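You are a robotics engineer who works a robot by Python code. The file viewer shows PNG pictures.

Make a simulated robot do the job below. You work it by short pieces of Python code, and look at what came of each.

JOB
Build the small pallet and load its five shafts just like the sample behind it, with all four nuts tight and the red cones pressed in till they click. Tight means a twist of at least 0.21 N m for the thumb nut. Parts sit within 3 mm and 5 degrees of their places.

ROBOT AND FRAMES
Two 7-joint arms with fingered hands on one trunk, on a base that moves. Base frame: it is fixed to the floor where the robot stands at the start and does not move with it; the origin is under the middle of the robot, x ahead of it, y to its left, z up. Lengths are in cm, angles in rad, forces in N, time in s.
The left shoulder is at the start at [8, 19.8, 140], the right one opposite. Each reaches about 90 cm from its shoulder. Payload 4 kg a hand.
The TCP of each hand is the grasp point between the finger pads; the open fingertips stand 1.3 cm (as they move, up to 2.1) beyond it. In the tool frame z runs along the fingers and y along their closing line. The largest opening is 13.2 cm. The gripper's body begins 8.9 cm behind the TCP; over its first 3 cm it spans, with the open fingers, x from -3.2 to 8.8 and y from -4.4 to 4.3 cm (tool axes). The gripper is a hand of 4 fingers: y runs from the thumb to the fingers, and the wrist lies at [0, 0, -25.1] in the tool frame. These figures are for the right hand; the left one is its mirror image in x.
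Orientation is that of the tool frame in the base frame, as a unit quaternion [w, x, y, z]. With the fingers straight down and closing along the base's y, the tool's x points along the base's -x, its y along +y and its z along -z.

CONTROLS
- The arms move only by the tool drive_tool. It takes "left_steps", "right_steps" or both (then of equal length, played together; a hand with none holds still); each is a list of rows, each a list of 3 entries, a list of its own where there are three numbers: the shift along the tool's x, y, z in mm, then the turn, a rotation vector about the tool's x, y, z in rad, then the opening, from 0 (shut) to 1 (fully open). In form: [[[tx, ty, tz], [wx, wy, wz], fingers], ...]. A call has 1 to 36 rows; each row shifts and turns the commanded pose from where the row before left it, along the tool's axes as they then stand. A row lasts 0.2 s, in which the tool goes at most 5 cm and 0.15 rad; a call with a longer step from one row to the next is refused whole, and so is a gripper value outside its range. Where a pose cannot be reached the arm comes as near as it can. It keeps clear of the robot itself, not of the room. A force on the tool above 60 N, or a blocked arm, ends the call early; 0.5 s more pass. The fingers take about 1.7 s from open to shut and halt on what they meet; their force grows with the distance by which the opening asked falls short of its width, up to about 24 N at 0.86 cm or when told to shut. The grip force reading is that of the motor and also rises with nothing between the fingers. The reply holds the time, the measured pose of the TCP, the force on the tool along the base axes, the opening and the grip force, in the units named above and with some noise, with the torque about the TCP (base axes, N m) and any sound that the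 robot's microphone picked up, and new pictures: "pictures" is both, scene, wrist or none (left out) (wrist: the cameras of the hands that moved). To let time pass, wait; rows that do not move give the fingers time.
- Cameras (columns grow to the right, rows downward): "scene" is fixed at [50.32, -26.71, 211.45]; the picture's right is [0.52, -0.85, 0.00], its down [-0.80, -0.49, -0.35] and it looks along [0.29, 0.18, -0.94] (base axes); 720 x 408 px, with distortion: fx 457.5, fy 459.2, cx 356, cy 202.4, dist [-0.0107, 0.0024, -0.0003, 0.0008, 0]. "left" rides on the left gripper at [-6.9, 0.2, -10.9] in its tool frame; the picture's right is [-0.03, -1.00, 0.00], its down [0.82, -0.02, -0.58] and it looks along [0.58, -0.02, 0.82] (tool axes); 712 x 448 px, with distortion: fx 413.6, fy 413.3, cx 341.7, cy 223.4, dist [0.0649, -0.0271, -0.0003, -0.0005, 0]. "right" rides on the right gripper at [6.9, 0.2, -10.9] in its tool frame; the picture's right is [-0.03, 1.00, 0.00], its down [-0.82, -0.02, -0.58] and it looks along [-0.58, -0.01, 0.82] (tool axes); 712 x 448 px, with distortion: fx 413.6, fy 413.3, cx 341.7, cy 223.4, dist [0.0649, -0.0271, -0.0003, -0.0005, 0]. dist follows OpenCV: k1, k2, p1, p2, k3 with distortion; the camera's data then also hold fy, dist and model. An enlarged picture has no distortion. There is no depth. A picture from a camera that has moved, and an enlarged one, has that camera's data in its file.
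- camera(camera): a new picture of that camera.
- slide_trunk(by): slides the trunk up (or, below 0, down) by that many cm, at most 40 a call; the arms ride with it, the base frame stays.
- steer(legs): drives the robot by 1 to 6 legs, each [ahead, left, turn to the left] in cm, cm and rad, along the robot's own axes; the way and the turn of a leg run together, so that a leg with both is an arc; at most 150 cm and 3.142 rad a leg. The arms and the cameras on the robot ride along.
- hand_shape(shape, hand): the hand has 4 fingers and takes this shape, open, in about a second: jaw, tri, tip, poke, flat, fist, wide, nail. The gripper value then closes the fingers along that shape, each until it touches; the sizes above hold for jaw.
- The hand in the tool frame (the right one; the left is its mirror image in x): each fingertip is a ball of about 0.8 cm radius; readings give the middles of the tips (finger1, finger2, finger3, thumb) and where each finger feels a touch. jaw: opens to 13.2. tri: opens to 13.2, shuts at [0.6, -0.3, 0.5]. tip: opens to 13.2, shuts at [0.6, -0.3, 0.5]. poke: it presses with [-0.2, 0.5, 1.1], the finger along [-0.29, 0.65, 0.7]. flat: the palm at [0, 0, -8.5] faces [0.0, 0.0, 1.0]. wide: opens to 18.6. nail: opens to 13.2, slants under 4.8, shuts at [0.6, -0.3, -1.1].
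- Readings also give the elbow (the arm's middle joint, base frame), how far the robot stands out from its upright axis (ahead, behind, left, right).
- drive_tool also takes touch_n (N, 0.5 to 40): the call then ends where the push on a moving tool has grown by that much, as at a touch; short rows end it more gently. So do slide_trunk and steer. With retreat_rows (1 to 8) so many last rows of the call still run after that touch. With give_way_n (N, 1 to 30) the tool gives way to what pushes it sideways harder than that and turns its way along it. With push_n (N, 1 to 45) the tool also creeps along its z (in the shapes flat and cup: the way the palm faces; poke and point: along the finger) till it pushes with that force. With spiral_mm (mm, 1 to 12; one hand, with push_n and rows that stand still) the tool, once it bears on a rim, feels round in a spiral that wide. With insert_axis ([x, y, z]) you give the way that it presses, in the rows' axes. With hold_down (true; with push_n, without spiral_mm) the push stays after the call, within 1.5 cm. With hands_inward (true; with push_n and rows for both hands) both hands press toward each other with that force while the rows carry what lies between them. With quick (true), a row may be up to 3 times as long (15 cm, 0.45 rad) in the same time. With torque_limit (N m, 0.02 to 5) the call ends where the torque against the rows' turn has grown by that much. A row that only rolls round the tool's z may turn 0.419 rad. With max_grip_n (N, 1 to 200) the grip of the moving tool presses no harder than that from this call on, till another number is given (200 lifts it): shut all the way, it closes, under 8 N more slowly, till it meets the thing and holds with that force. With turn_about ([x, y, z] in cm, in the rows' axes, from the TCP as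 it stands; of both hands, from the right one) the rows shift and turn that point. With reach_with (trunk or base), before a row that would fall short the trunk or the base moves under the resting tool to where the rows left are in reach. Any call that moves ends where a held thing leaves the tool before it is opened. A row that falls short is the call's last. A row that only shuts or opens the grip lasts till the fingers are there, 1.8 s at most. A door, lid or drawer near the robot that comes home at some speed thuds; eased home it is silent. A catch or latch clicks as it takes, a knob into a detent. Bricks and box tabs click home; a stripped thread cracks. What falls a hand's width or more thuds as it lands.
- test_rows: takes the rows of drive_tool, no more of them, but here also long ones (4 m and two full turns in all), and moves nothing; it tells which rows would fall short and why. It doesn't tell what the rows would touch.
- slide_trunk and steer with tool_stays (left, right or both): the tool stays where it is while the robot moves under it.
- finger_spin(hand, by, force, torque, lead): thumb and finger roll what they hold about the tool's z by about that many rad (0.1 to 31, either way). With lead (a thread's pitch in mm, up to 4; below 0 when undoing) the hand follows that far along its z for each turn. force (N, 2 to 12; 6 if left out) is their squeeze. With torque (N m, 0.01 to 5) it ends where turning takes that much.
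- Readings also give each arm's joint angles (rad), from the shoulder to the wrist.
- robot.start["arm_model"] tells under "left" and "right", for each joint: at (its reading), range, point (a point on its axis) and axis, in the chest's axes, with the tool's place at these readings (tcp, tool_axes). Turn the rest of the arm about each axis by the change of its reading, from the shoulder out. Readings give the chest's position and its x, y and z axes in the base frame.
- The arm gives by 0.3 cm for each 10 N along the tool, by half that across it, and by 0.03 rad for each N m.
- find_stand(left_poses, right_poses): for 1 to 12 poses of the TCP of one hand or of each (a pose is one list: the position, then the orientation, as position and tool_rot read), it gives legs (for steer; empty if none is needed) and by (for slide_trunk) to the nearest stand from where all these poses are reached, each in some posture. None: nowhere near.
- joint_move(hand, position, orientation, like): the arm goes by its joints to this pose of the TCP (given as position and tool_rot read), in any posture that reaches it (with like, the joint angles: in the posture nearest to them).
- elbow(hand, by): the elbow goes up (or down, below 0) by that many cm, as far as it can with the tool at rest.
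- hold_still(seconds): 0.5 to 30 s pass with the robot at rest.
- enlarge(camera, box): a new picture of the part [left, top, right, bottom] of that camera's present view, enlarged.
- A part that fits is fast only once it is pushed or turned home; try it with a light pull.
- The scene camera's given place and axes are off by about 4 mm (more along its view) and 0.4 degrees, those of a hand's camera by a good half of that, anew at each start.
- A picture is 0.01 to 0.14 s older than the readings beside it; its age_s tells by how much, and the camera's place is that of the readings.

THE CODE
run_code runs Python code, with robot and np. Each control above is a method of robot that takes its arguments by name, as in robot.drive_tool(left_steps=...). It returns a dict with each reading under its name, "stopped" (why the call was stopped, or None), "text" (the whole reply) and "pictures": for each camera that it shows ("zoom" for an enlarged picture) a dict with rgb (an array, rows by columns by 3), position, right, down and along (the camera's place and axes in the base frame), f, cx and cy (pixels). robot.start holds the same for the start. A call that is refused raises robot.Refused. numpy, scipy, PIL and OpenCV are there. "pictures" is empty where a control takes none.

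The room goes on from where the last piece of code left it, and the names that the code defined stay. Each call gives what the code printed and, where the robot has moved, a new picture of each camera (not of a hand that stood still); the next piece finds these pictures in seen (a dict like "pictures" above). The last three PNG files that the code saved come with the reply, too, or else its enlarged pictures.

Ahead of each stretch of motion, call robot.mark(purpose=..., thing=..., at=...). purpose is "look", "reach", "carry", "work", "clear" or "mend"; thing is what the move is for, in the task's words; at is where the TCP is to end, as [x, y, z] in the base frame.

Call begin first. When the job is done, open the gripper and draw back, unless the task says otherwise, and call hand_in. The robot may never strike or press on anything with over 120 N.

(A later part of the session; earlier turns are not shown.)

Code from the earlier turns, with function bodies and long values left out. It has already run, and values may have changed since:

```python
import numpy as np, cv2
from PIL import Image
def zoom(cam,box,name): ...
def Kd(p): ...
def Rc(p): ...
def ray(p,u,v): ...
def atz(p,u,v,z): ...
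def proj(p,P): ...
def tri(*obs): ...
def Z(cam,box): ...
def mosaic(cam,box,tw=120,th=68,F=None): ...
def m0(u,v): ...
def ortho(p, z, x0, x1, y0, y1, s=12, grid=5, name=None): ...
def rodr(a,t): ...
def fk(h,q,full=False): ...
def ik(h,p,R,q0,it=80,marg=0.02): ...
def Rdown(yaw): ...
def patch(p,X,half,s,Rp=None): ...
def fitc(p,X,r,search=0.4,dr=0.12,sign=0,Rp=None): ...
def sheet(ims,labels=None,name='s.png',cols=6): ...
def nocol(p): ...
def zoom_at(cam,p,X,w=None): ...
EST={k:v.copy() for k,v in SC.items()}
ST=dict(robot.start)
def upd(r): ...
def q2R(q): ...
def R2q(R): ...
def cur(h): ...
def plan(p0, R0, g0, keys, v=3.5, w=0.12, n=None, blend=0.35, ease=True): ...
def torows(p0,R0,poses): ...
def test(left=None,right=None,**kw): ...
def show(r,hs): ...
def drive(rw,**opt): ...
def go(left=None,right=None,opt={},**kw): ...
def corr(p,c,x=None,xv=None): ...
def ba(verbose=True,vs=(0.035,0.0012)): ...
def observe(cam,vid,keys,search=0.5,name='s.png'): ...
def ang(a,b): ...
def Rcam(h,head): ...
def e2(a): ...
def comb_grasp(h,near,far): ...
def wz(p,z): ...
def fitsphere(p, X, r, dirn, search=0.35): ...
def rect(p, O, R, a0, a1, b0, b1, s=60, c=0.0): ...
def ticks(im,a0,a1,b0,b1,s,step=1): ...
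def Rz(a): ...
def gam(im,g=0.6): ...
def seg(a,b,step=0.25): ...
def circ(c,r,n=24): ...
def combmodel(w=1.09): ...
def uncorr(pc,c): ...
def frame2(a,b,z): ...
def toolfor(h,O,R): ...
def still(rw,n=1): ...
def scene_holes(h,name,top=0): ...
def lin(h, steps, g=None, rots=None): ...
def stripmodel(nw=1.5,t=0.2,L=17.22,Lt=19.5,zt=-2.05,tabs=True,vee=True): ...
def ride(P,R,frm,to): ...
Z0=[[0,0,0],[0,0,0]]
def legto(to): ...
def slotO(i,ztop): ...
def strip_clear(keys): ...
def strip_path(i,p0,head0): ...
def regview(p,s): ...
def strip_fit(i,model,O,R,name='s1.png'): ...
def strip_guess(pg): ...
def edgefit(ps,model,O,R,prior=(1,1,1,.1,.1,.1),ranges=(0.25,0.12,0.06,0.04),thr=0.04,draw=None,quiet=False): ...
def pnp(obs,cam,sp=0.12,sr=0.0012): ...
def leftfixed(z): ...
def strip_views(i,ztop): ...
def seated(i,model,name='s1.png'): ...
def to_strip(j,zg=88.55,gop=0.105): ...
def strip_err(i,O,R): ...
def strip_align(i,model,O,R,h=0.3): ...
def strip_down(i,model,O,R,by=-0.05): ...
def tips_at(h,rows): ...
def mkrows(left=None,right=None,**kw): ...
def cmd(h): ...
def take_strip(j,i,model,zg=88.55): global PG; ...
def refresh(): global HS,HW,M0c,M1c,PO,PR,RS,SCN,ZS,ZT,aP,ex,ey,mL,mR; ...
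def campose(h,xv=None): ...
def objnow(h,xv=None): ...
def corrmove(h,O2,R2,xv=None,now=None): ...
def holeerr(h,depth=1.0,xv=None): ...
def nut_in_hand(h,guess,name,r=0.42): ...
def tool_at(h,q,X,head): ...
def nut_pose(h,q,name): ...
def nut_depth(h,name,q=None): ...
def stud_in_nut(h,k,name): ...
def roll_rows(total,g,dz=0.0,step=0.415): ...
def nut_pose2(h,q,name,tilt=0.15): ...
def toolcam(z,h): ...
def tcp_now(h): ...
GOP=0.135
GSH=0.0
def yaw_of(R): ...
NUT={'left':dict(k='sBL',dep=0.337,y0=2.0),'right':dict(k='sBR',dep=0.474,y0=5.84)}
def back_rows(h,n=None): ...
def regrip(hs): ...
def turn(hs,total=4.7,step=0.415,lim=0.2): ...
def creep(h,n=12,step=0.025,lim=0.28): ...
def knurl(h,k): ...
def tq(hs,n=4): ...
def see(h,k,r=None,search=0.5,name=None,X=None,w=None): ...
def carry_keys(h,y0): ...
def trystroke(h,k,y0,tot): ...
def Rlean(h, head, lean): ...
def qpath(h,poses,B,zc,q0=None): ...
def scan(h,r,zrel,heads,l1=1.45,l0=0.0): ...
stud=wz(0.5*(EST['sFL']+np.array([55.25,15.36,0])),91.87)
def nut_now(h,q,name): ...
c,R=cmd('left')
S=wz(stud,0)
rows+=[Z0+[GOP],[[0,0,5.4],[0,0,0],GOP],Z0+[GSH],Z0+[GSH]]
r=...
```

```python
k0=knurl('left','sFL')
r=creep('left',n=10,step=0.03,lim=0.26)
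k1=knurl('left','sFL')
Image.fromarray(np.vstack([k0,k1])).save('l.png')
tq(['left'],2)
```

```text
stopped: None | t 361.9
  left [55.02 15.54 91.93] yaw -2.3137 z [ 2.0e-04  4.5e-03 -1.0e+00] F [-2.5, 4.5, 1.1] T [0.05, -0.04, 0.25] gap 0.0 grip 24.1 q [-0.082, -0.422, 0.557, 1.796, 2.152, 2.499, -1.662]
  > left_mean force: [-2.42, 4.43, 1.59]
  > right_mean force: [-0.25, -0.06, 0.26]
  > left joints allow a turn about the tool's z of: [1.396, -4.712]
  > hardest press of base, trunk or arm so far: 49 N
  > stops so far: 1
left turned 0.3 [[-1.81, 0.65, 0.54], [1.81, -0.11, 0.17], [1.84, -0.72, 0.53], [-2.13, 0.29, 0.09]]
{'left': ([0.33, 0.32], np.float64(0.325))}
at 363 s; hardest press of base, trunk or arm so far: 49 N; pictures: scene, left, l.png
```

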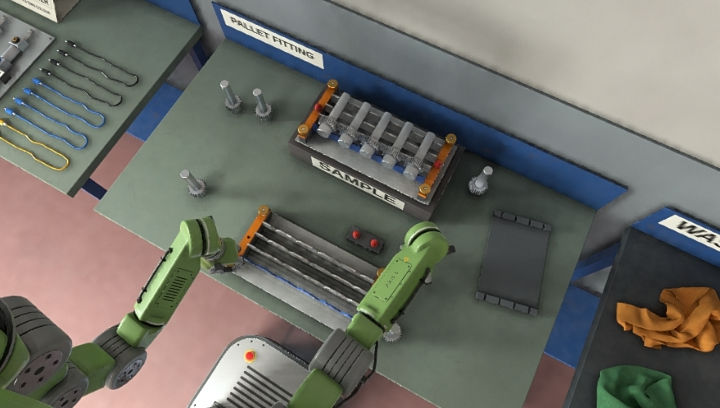

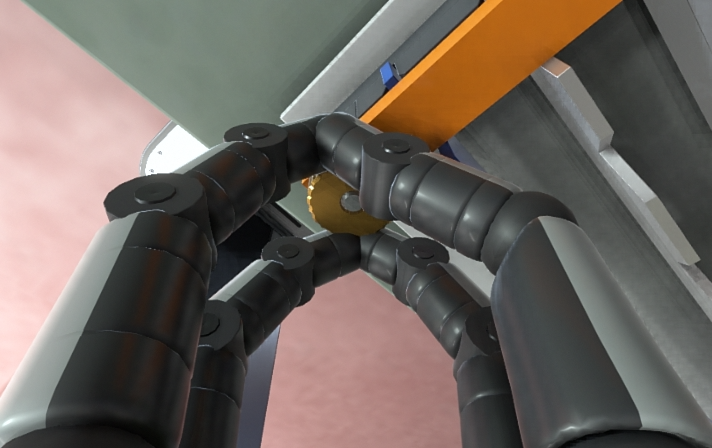

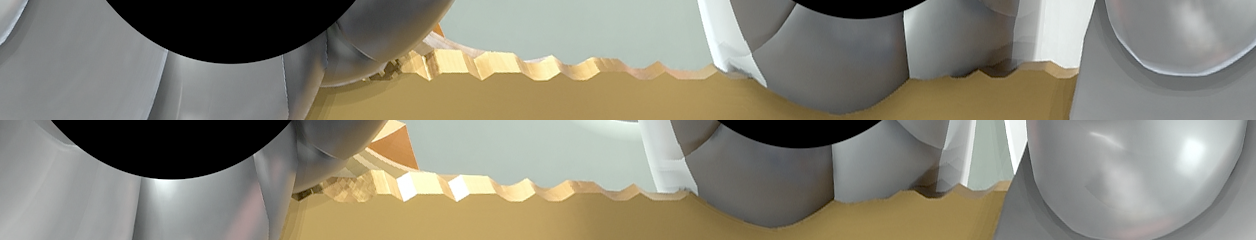

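```python
MR=corr(mosaic('scene',[330,190,620,408],F=1500),'scene')
im=gam(patch(MR,np.array([76,-44,85.05]),30,15),0.7).copy()
for k in range(-30,31,5):
    cv2.putText(im,str(76-k),(2,450+15*k+4),0,0.4,(255,255,0),1); cv2.putText(im,str(-44-k),(450+15*k-12,895),0,0.4,(255,255,0),1)
    for j in range(-30,31,5): cv2.circle(im,(450+15*j,450+15*k),1,(255,0,0),-1)
Image.fromarray(im).save('a.png')
Image.fromarray(gam(Z('scene',[150,190,270,258])['rgb'],0.7)).save('b.png')
```

```text
at 363 s; hardest press of base, trunk or arm so far: 49 N; pictures: a.png, b.png
```

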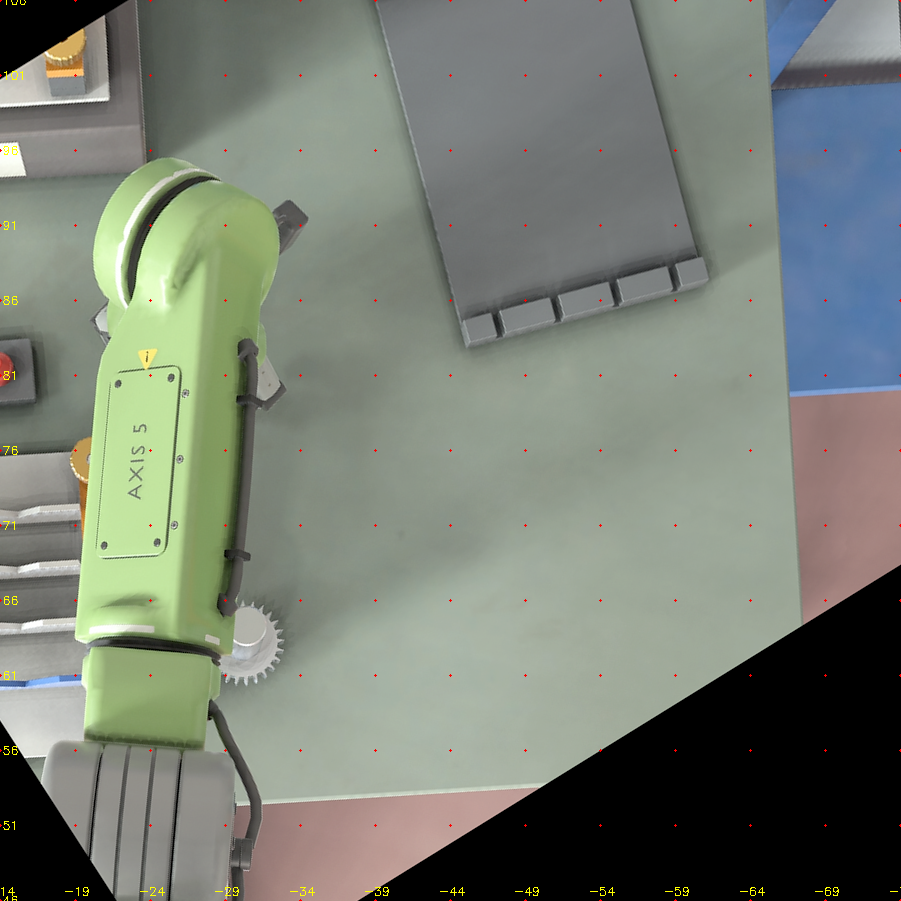

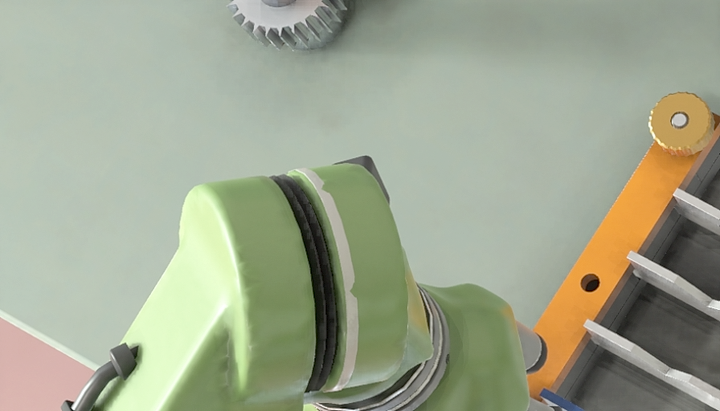

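```python
X5=np.array([78.87,-25.52,86.6])
cl,Rl=cmd('left'); cr,Rr=cmd('right'); P,R=cur('right')
Xn=see('right','n5',r=0.87,X=X5); pc=campose('right')
tgt=wz(0.5*(Xn+X5),86.9)-Rr@np.array([-1.85,0,0]); print(tgt,cr,P)
ll=[Z0+[GOP]]*2+torows(cl,Rl,plan(cl,Rl,GOP,[(wz(cl,98),None,0.29)],n=5))
rr=torows(cr,Rr,plan(cr,Rr,0.29,[(tgt,None,None)],n=7))
robot.mark(purpose='mend',thing='pick up the fallen nut',at=[float(x) for x in wz(tgt,86.4)])
r=drive({'left_steps':ll,'right_steps':rr})
if not r['stopped']:
    zt=toolcam(Z('right',[270,170,420,265]),'right'); P,R=cur('right')
    Xt,rt,ov=fitc(zt,np.array([-1.8,0,P[2]-86.65]),0.87,search=0.4,dr=0.03); print('boss in tool',Xt.round(3),rt,ST['right_fingertips'])
    Image.fromarray(np.hstack([gam(zt['rgb'],0.7)[:400],cv2.resize(ov,(400,400))])).save('r.png')
```

```text
right n5 [ 79.02 -25.47  86.6 ] [0.15 0.05 0.  ] 0.876
[ 80.27709949 -26.77928341  86.90132854] [ 80.11659591 -26.62192418  89.457507  ] [ 80.01 -26.55  89.6 ]
stopped: None | t 366.2
  left [55.08 15.22 98.04] yaw -2.3208 z [ 0.001   0.0026 -1.    ] F [0.5, -0.2, 0.1] T [-0.01, 0.03, 0.0] gap 3.67 grip 0.2 q [-0.086, -0.606, 0.967, 1.656, 1.981, 2.712, -1.84]
  right [ 80.3  -26.7   87.01] yaw -0.7688 z [ 0.0015  0.0037 -1.    ] F [0.5, 0.6, 0.5] T [0.0, -0.01, 0.02] gap 3.83 grip 0.1 q [0.098, 0.494, 0.445, 0.506, 2.613, 1.733, -1.417]
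  > left joints allow a turn about the tool's z of: [1.571, -4.887]
  > right joints allow a turn about the tool's z of: [4.363, -1.571]
  > hardest press of base, trunk or arm so far: 49 N
  > stops so far: 1
boss in tool [-1.72   0.065  0.36 ] 0.8829945178017627 [[1.76, 2.61, 0.47], [-1.82, 2.72, 0.49], [-1.8, -2.61, 0.42], [1.75, -2.73, 0.45]]
at 366 s; hardest press of base, trunk or arm so far: 49 N; pictures: scene, right, left, r.png
```

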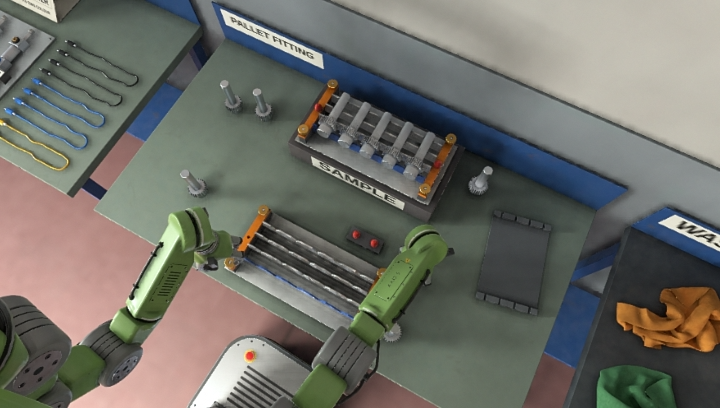

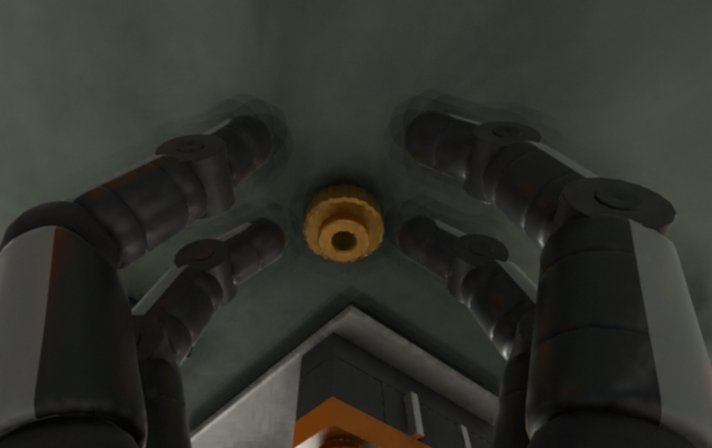

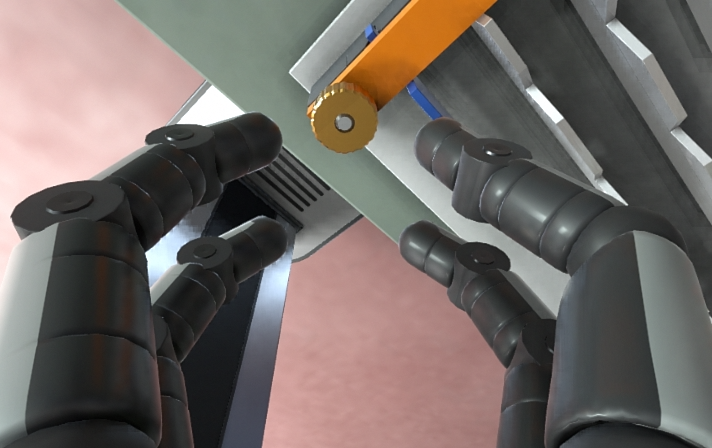

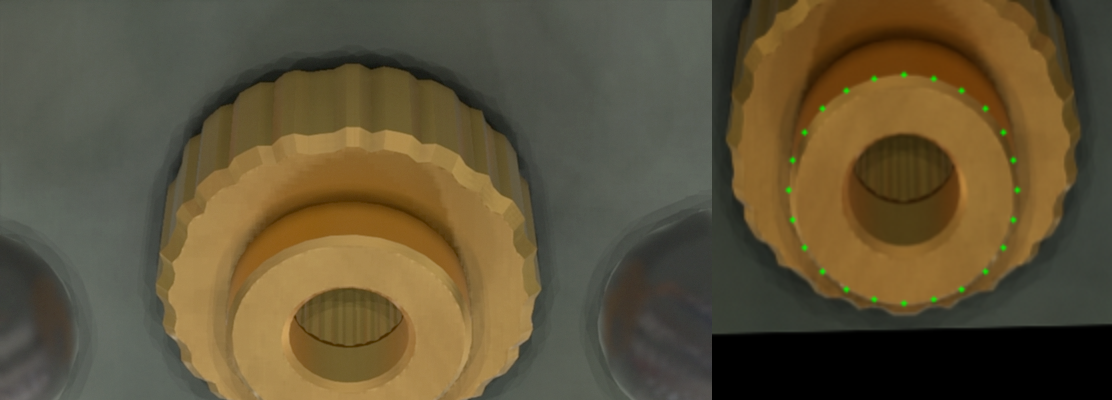

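```python
r=drive({'right_steps':[[[0.8,0.5,1.5],[0,0,0],0.29]]+[[[0,0,1.0],[0,0,0],0.29]]*7},touch_n=2.5)
zt=toolcam(Z('right',[270,190,420,285]),'right'); P,R=cur('right')
Xt,rt,ov=fitc(zt,np.array([-1.8,0,P[2]-86.65]),0.87,search=0.4,dr=0.03); print('boss in tool',Xt.round(3),rt,ST['right_fingertips'])
Image.fromarray(np.hstack([gam(zt['rgb'],0.7)[:400],cv2.resize(ov,(400,400))])).save('r.png')
```

```text
stopped: stopped in row 8 (right hand): the force on the tool changed by as much as was asked; the commanded pose now lies on the row's line, as far along as the tool got | t 368.2
  right [ 80.31 -26.99  86.5 ] yaw -0.7688 z [ 0.0015  0.0037 -1.    ] F [0.3, -0.7, -0.9] T [0.03, -0.02, -0.03] gap 3.85 grip 0.0 q [0.101, 0.513, 0.417, 0.494, 2.625, 1.705, -1.408]
  > right joints allow a turn about the tool's z of: [4.363, -1.571]
  > hardest press of base, trunk or arm so far: 49 N
  > stops so far: 1
  > stopped in row 8 (right hand): the force on the tool changed by as much as was asked; the commanded pose now lies on the row's line, as far along as the tool got
boss in tool [-1.957  0.009 -0.15 ] 0.8920716694982112 [[1.76, 2.61, 0.47], [-1.82, 2.72, 0.49], [-1.8, -2.61, 0.42], [1.75, -2.73, 0.45]]
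at 368 s; hardest press of base, trunk or arm so far: 49 N; pictures: scene, right, r.png
```

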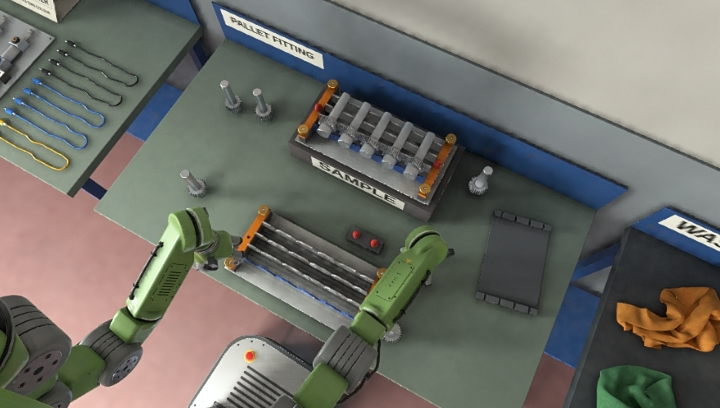

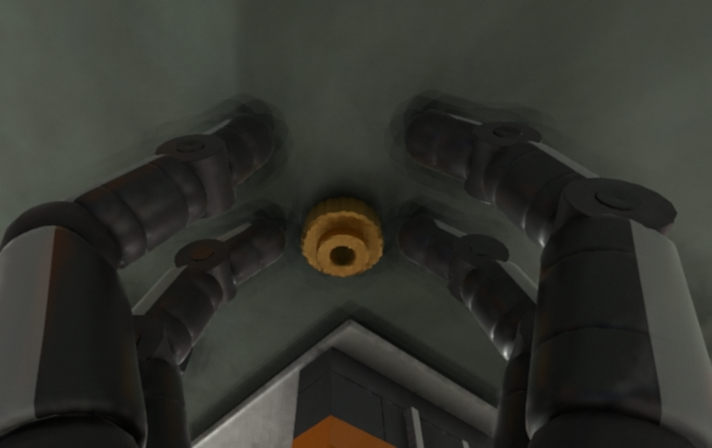

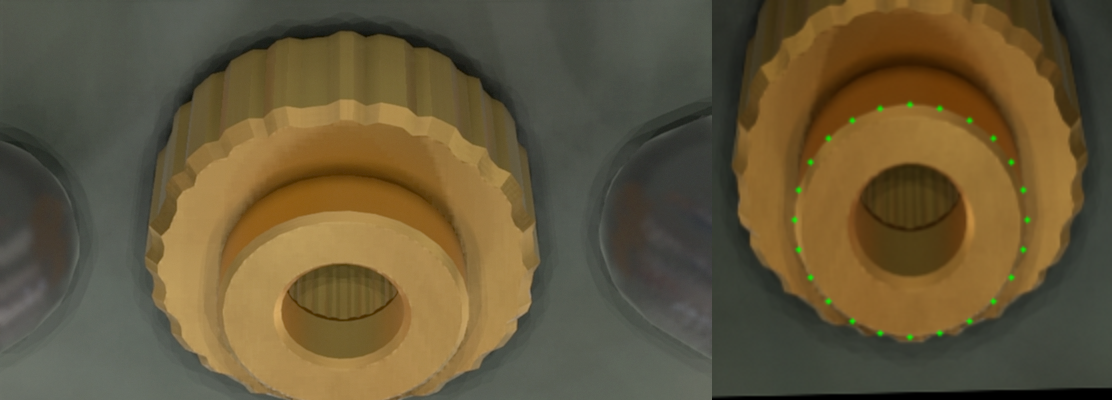

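```python
r=drive({'right_steps':[Z0+[0.0]]*4},max_grip_n=8)
print(ST['right_fingertips'])
z1=Z('right',[270,190,420,285])
if not r['stopped']:
    r=drive(lin('right',[[0,0,0.4],[0,0,0.8],[0,0,0.8]]))
    z2=Z('right',[270,190,420,285]); print(ST['right_fingertips'])
    Image.fromarray(np.hstack([gam(z1['rgb'],0.7),gam(z2['rgb'],0.7)])).save('r.png')
```

```text
stopped: None | t 371.2
  right [ 80.28 -27.    86.47] yaw -0.7688 z [ 0.0034  0.003  -1.    ] F [-0.6, -0.3, 2.0] T [0.0, 0.02, -0.01] gap 0.53 grip 7.7 q [0.101, 0.511, 0.417, 0.496, 2.625, 1.705, -1.408]
  > left_mean force: [-0.01, -0.1, 0.2]
  > right_mean force: [0.05, -0.08, 0.83]
  > right_touch: [-, [-1.89, 1.44, 0.52], [-1.94, -1.33, 0.48], -]
  > right joints allow a turn about the tool's z of: [4.363, -1.571]
  > hardest press of base, trunk or arm so far: 49 N
  > stops so far: 1
[[1.82, 0.81, 0.55], [-1.85, 2.01, 0.48], [-1.83, -1.91, 0.46], [1.95, -0.27, 0.51]]
stopped: None | t 372.2
  right [ 80.34 -26.64  88.38] yaw -0.7670 z [ 0.0052  0.0022 -1.    ] F [0.3, -0.6, -0.1] T [-0.01, -0.04, 0.01] gap 0.53 grip 7.9 q [0.099, 0.471, 0.49, 0.522, 2.59, 1.782, -1.44]
  > right_touch: [-, [-1.87, 1.42, 0.5], [-1.9, -1.36, 0.45], -]
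  > right joints allow a turn about the tool's z of: [4.363, -1.571]
  > hardest press of base, trunk or arm so far: 49 N
  > stops so far: 1
[[1.82, 0.81, 0.55], [-1.85, 2.01, 0.48], [-1.83, -1.91, 0.46], [1.95, -0.27, 0.51]]
at 372 s; hardest press of base, trunk or arm so far: 49 N; pictures: scene, right, r.png
```

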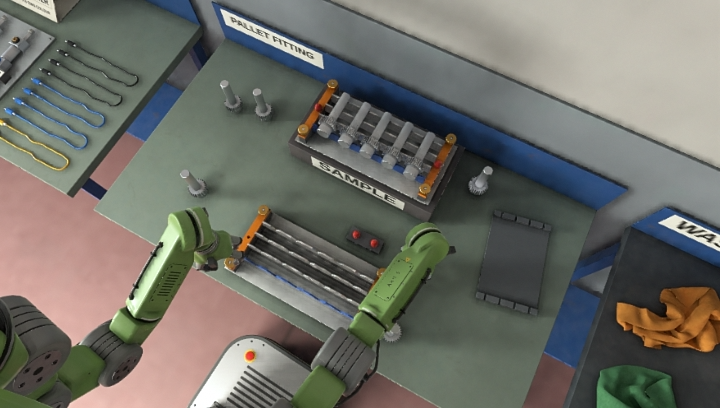

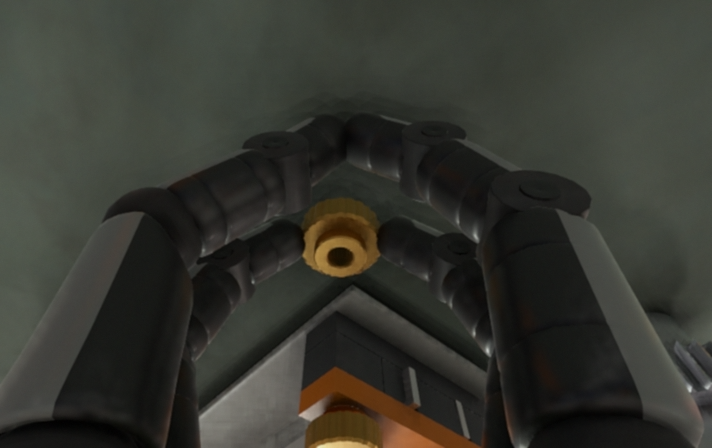

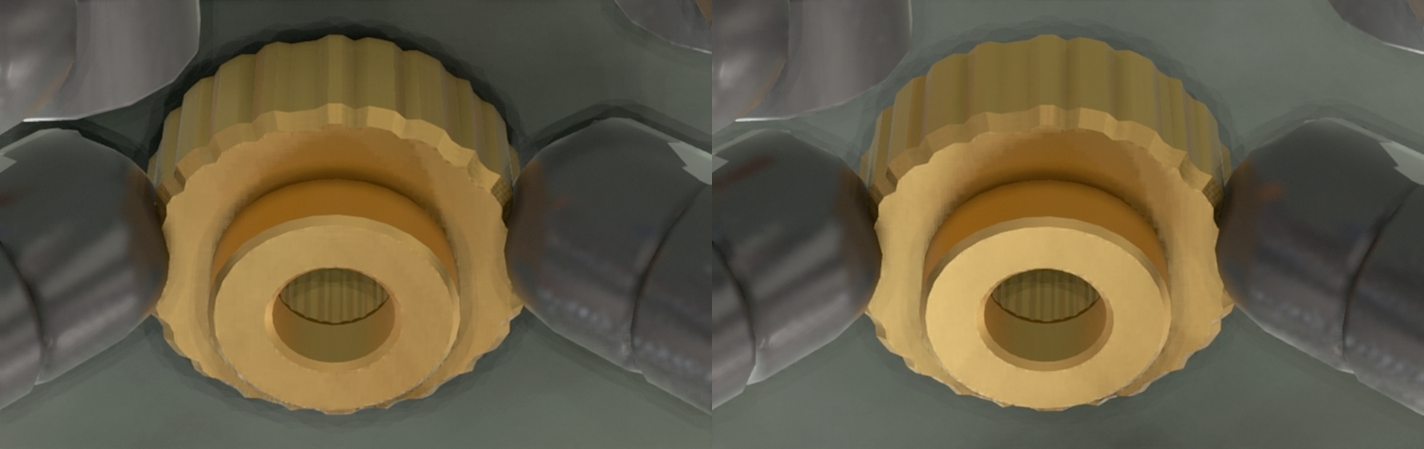

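```python
robot.mark(purpose='mend',thing='turn the fallen nut over',at=[70.3,-51.6,88.4])
r=upd(robot.steer(legs=[[-10,-25,0]])); show(r,['left','right']); print(ST['robot x, y, heading'])
qn=np.array([-1.85,0.03,0.72])   # middle of the knurl in the tool frame
c,R=cmd('right'); W=c+R@qn; print(W)
HD=-0.6
def lean_poses(h,X0,X1,hd0,hd1,l0,l1,q,g,n):
    k=np.arange(n); w=np.minimum(1,np.minimum(k+1,n-k)/3.); s=np.cumsum(w)/w.sum(); out=[]
    for a in s:
        R=Rlean(h,hd0+(hd1-hd0)*a,l0+(l1-l0)*a); out.append((np.array(X0)+(np.array(X1)-X0)*a-R@q,R,g))
    return out
ps=lean_poses('right',W,wz(W,88.5),yaw_of(R),HD,0,1.43,qn,0.0,18)
rr=torows(c,R,ps); print(robot.test_rows(right_steps=rr)['text'])
for q,e in qpath('right',ps,np.array(ST['robot x, y, heading']),ST['chest position'][2])[::3]: print(q.round(2),round(e,3))
Image.fromarray(gam(Z('right',[270,190,420,285])['rgb'],0.7)).save('r.png')
```

```text
stopped: None | t 374.7
  left [ 45.53 -10.53  98.01] yaw -2.3334 z [ 0.0021  0.0053 -1.    ] F [-0.5, 0.8, 0.5] T [0.04, -0.01, 0.0] gap 3.7 grip 0.0 q [-0.086, -0.606, 0.967, 1.656, 1.979, 2.712, -1.841]
  right [ 70.43 -52.83  88.33] yaw -0.7814 z [ 0.0041  0.0048 -1.    ] F [0.9, -1.5, -0.7] T [-0.04, -0.03, 0.01] gap 0.53 grip 8.2 q [0.099, 0.473, 0.489, 0.52, 2.59, 1.782, -1.442]
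  > right_touch: [-, [-1.86, 1.39, 0.5], [-1.93, -1.35, 0.54], -]
  > hardest press of base, trunk or arm so far: 49 N
  > stops so far: 1
[8.66, -27.73, 0.01]
[ 69.06148132 -51.33977207  87.67890068]
every row is in reach
right fingertips at the last pose, as now bent (base frame): [[68.9, -52.2, 92.1], [67.8, -52.9, 88.5], [70.0, -49.6, 88.5], [69.5, -51.3, 92.2]]
[ 0.1   0.45  0.51  0.54  2.57  1.77 -1.43] 0.001
[ 0.02  0.19  0.64  0.76  2.46  1.67 -1.32] 0.0
[-0.07 -0.01  0.66  0.96  2.32  1.47 -1.14] 0.0
[-0.17 -0.13  0.61  1.07  2.12  1.25 -0.88] 0.0
[-0.25 -0.15  0.48  1.11  1.8   1.08 -0.51] 0.0
[-0.3  -0.08  0.29  1.05  1.34  1.04 -0.06] 0.0
at 375 s; hardest press of base, trunk or arm so far: 49 N; pictures: scene, right, left, r.png
```

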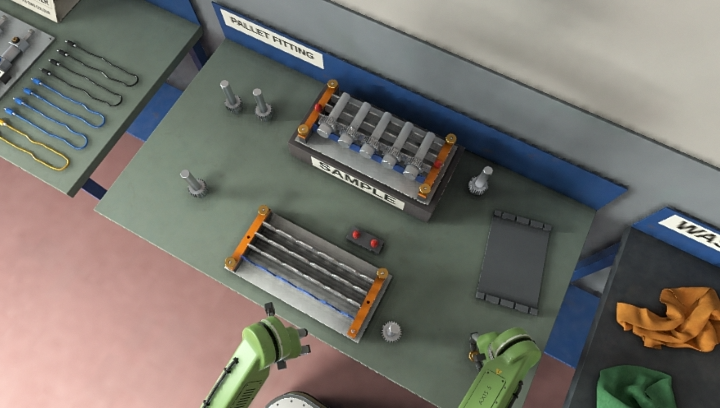

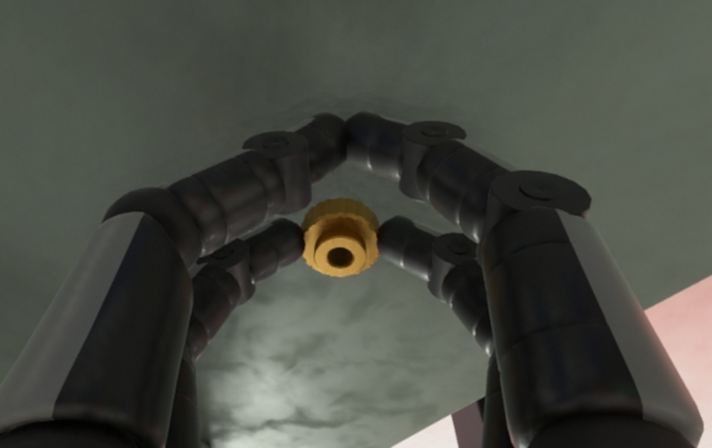

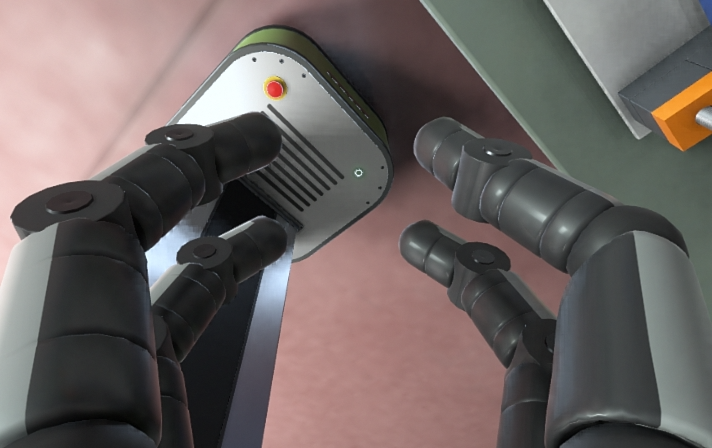

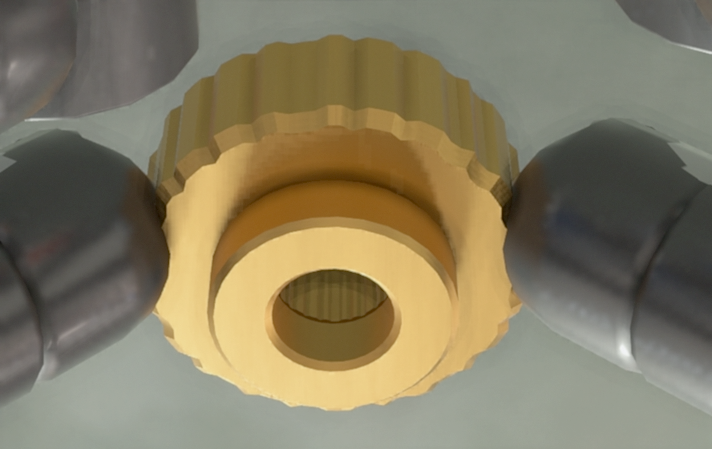

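```python
M3=mosaic('scene',[140,60,520,360])
ps=lean_poses('right',W,wz(W,88.3),yaw_of(R),HD,0,1.43,qn,0.0,18)
r=drive({'right_steps':torows(c,R,ps)})
Image.fromarray(gam(Z('right',[270,190,420,285])['rgb'],0.7)).save('r.png')
Image.fromarray(gam(Z('scene',[380,300,560,402])['rgb'],0.7)).save('s.png')
```

```text
stopped: None | t 378.8
  right [ 68.72 -50.9   90.23] yaw -0.6275 z [ 0.8181 -0.5578 -0.14  ] F [-0.6, 0.2, 0.2] T [-0.03, 0.05, -0.03] gap 0.53 grip 8.0 q [-0.325, -0.023, 0.208, 0.99, 1.15, 1.082, 0.105]
  > right_touch: [-, [-1.92, 1.34, 0.48], [-1.96, -1.52, 0.51], -]
  > right joints allow a turn about the tool's z of: [2.793, -3.316]
  > hardest press of base, trunk or arm so far: 49 N
  > stops so far: 1
at 379 s; hardest press of base, trunk or arm so far: 49 N; pictures: scene, right, r.png, s.png
```

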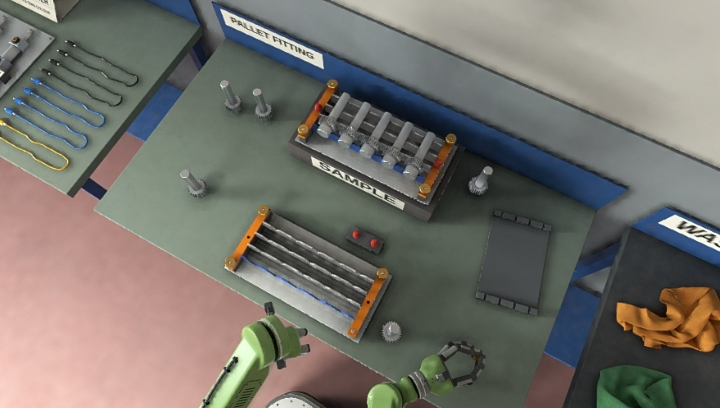

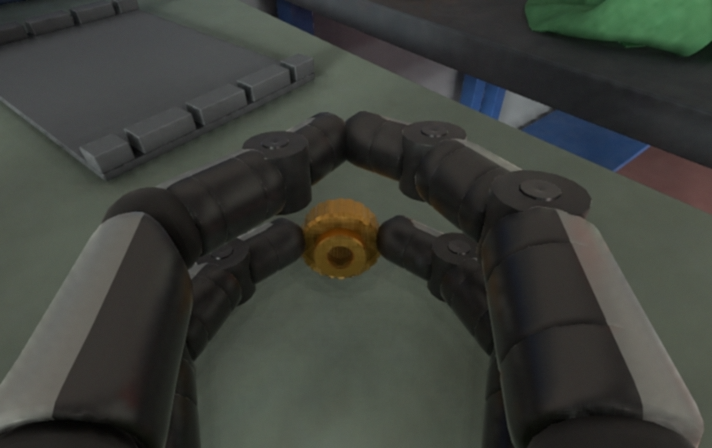

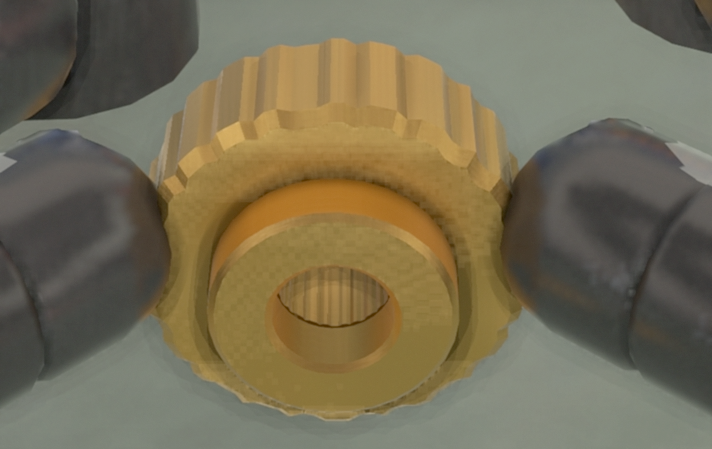

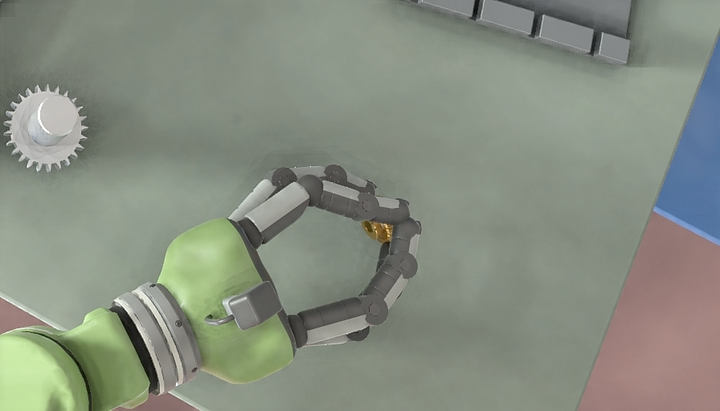

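```python
BM=np.vstack([circ([0,0,0],0.83,48),circ([0,0,0],0.43,32)])
def boss_pose(h,q,name,box=[270,190,420,285]):
    zt=toolcam(Z(h,box),h); F=np.diag([1,-1,-1.])
    Xc,rr,ov=fitc(zt,np.array(q),0.43,search=0.4,dr=0.06)
    O,Rn=edgefit([zt],BM,Xc,F,prior=(.3,.3,.2,.2,.2,.001),ranges=(0.12,0.06,0.03),quiet=True)
    im=gam(zt['rgb'],0.7).copy()
    for u,v in proj(zt,O+np.vstack([BM,circ([0,0,-0.55],1.42,60),circ([0,0,-1.5],1.45,60),circ([0,0,-0.5],0.88,40)])[:,:3]@Rn.T): cv2.circle(im,(int(round(u)),int(round(v))),1,(0,255,0),-1)
    Image.fromarray(im).save(name); print('boss in tool',O.round(3),'axis',Rn[:,2].round(3)); return O,Rn
O,Rn=boss_pose('right',[-1.8,0,-0.3],'r0.png')
P,R=cur('right'); print('lowest',(P+R@qn)[2]-1.5)
r=drive(lin('right',[[0,0,-0.6],[0,0,-0.5]]+[[0,0,-0.12]]*9),touch_n=3)
O,Rn=boss_pose('right',O,'r.png'); P,R=cur('right'); print('axis in base',(R@Rn[:,2]).round(3),'centre',(P+R@(O-Rn[:,2]*1.05)).round(2))
```

```text
boss in tool [-1.855 -0.052 -0.341] axis [ 0.172 -0.043 -0.984]
lowest 86.79730358696413
stopped: stopped in row 10 (right hand): the force on the tool changed by as much as was asked; the commanded pose now lies on the row's line, as far along as the tool got | t 381.3
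  right [ 68.69 -51.    88.57] yaw -0.6172 z [ 0.8189 -0.5567 -0.1396] F [-0.5, 0.8, 0.1] T [-0.02, 0.0, -0.01] gap 0.53 grip 7.6 q [-0.323, 0.031, 0.161, 0.918, 1.098, 1.093, 0.182]
  > right_touch: [-, [-1.81, 1.42, 0.5], [-1.9, -1.44, 0.55], -]
  > right joints allow a turn about the tool's z of: [2.793, -3.316]
  > hardest press of base, trunk or arm so far: 49 N
  > stops so far: 1
  > stopped in row 10 (right hand): the force on the tool changed by as much as was asked; the commanded pose now lies on the row's line, as far along as the tool got
boss in tool [-1.745 -0.062 -0.471] axis [-0.058 -0.014 -0.998]
axis in base [-0.816  0.572  0.082] centre [ 69.   -51.15  86.82]
at 381 s; hardest press of base, trunk or arm so far: 49 N; pictures: scene, right, r0.png, r.png
```

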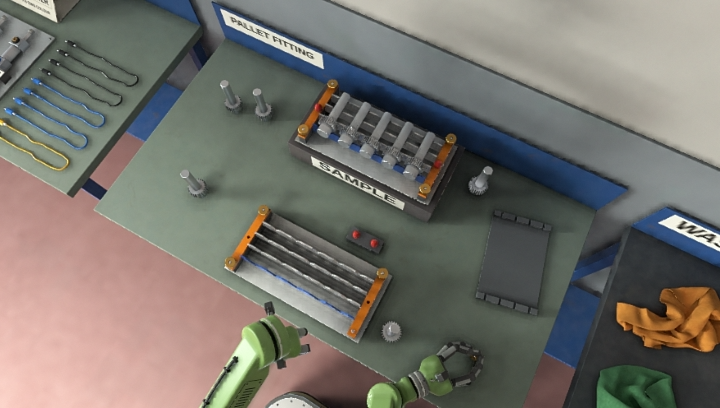

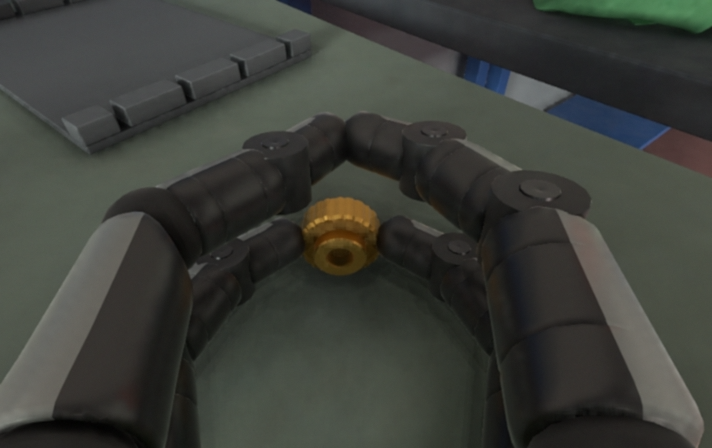

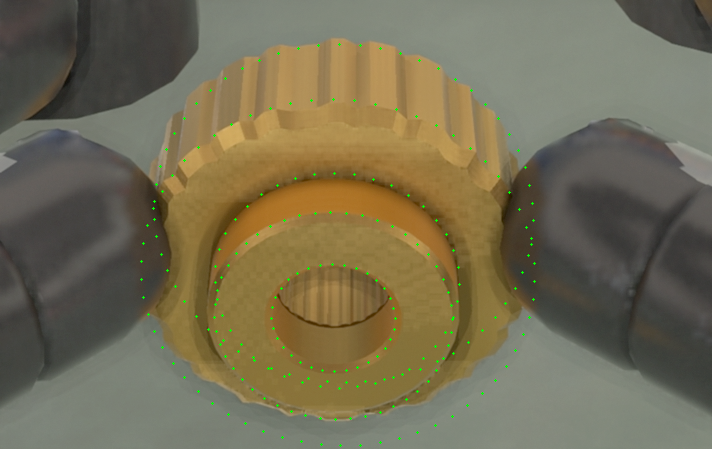

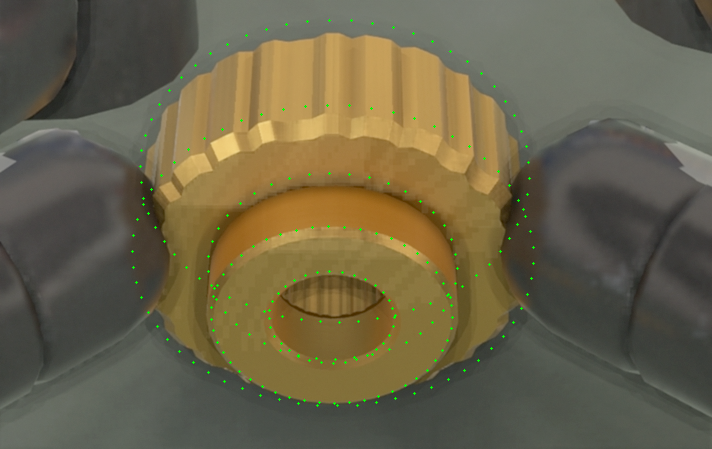

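```python
P,R=cur('right'); u=-wz(R[:,2],0); u/=np.linalg.norm(u); dn=np.array([0,0,-1.])
def arc(a0,a1,n,rad=1.46):
    a=np.radians(np.linspace(a0,a1,n+1)); return [u*rad*(np.sin(a[i+1])-np.sin(a[i]))+dn*rad*(np.cos(a[i])-np.cos(a[i+1])) for i in range(n)]
r=drive(lin('right',[dn*0.1]+arc(-8,24,5)))
Image.fromarray(gam(Z('right',[270,180,420,275])['rgb'],0.7)).save('r.png')
```

```text
stopped: None | t 382.8
  right [ 68.01 -50.55  88.42] yaw -0.6250 z [ 0.8177 -0.5591 -0.1369] F [0.6, -1.2, 2.1] T [-0.04, 0.0, 0.0] gap 0.53 grip 8.2 q [-0.34, 0.016, 0.162, 0.929, 1.098, 1.114, 0.176]
  > right_touch: [-, [-1.77, 1.39, 0.39], [-1.89, -1.42, 0.5], -]
  > right joints allow a turn about the tool's z of: [2.793, -3.316]
  > hardest press of base, trunk or arm so far: 49 N
  > stops so far: 1
at 383 s; hardest press of base, trunk or arm so far: 49 N; pictures: scene, right, r.png
```

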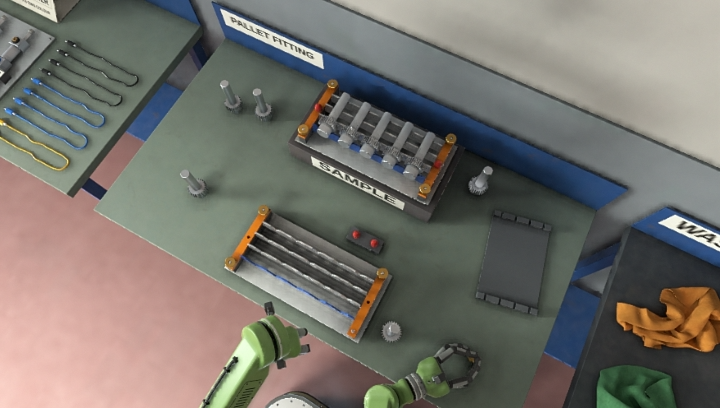

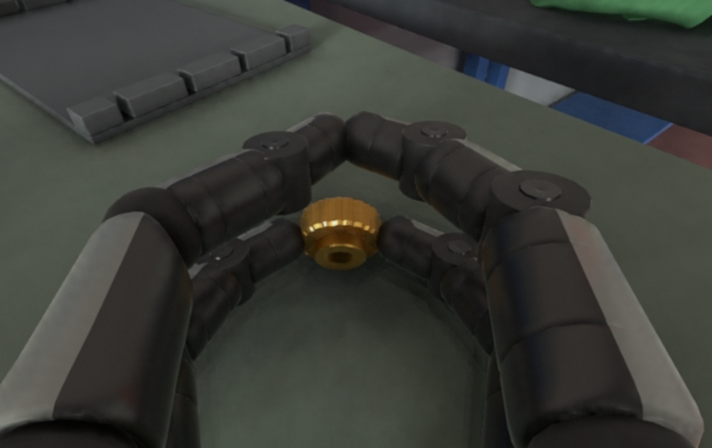

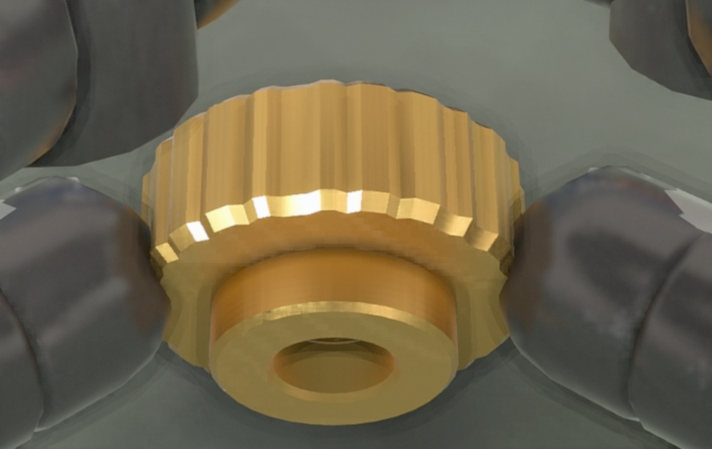

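```python
st=[s+u*0.035 for s in arc(8,38,6)]
r=drive(lin('right',st),touch_n=7)
Image.fromarray(gam(Z('right',[270,180,420,275])['rgb'],0.7)).save('r.png')
```

```text
stopped: None | t 384.3
  right [ 67.32 -50.06  88.18] yaw -0.6250 z [ 0.8177 -0.5591 -0.1369] F [1.1, -0.7, 0.8] T [-0.03, -0.01, 0.02] gap 0.53 grip 8.5 q [-0.363, 0.005, 0.159, 0.932, 1.096, 1.138, 0.176]
  > right_touch: [-, [-1.73, 1.42, 0.41], [-1.93, -1.32, 0.48], -]
  > right joints allow a turn about the tool's z of: [2.793, -3.316]
  > hardest press of base, trunk or arm so far: 49 N
  > stops so far: 1
at 384 s; hardest press of base, trunk or arm so far: 49 N; pictures: scene, right, r.png
```

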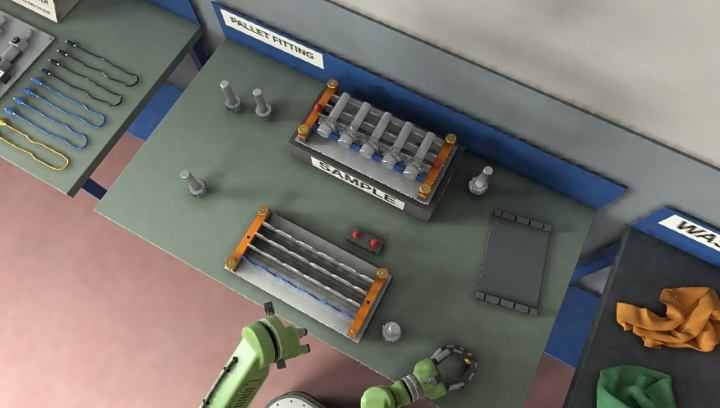

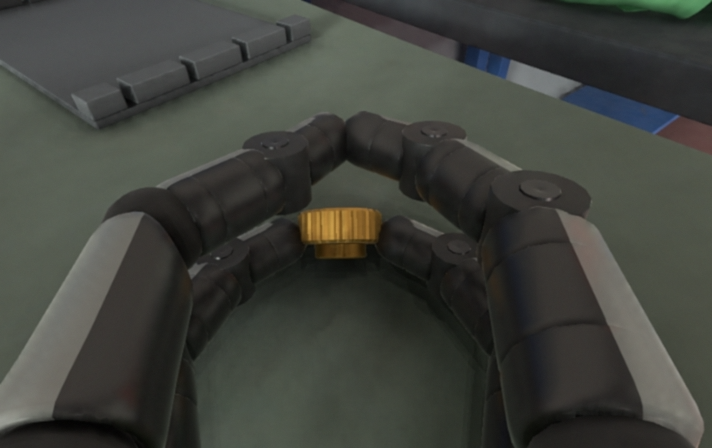

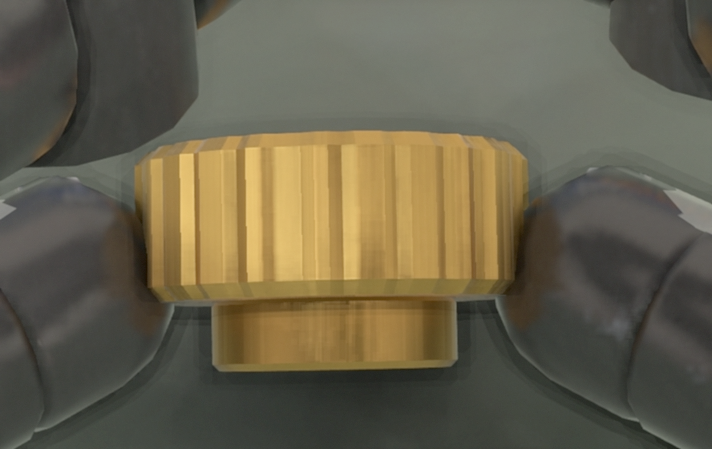

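```python
r=drive(lin('right',[u*0.14+dn*0.08,u*0.14+dn*0.05,u*0.14+dn*0.02,u*0.14+dn*0.03,u*0.12+dn*0.03]),touch_n=7)
za=Z('right',[270,180,420,275]); Image.fromarray(gam(za['rgb'],0.7)).save('r.png')
```

```text
stopped: None | t 385.6
  right [ 66.63 -49.68  87.79] yaw -0.6159 z [ 0.8169 -0.5604 -0.1365] F [-0.2, -0.9, 1.1] T [0.02, 0.0, -0.02] gap 0.53 grip 8.2 q [-0.38, 0.003, 0.155, 0.929, 1.093, 1.159, 0.178]
  > right_touch: [-, [-1.81, 1.39, 0.35], [-1.82, -1.47, 0.52], -]
  > right joints allow a turn about the tool's z of: [2.793, -3.316]
  > hardest press of base, trunk or arm so far: 49 N
  > stops so far: 1
at 386 s; hardest press of base, trunk or arm so far: 49 N; pictures: scene, right, r.png
```

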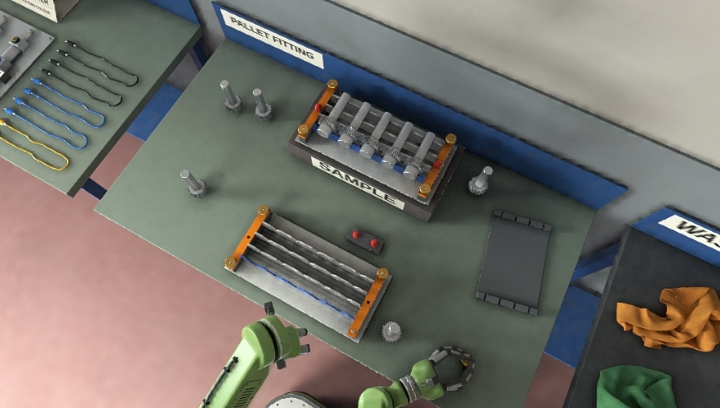

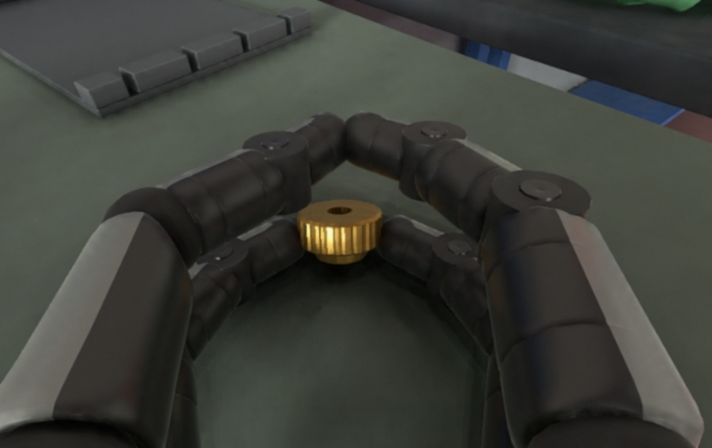

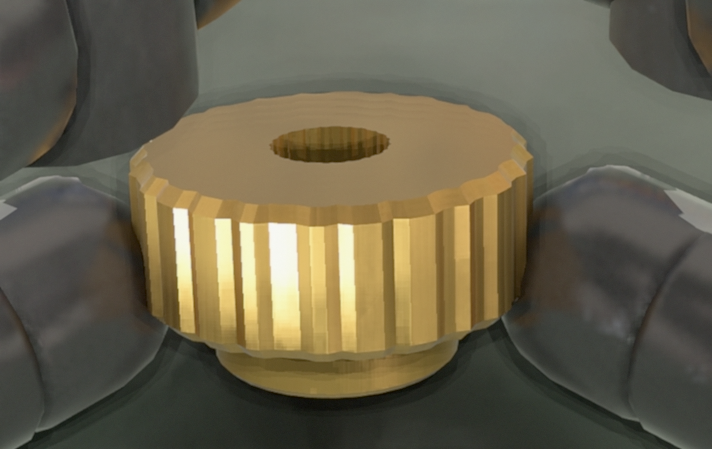

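```python
r=drive({'right_steps':[Z0+[0.34]]})
za=Z('right',[250,170,440,290]); Image.fromarray(gam(za['rgb'],0.7)).save('r.png')
```

```text
stopped: None | t 386.6
  right [ 66.73 -49.64  87.83] yaw -0.6186 z [ 0.8173 -0.559  -0.1396] F [-0.5, -0.4, 0.5] T [0.0, -0.01, -0.03] gap 4.48 grip 0.0 q [-0.382, 0.0, 0.157, 0.932, 1.096, 1.161, 0.175]
  > left_mean force: [0.18, -0.03, -0.14]
  > right_mean force: [-0.04, -0.2, 0.45]
  > right joints allow a turn about the tool's z of: [2.793, -3.316]
  > hardest press of base, trunk or arm so far: 49 N
  > stops so far: 1
at 387 s; hardest press of base, trunk or arm so far: 49 N; pictures: scene, right, r.png
```

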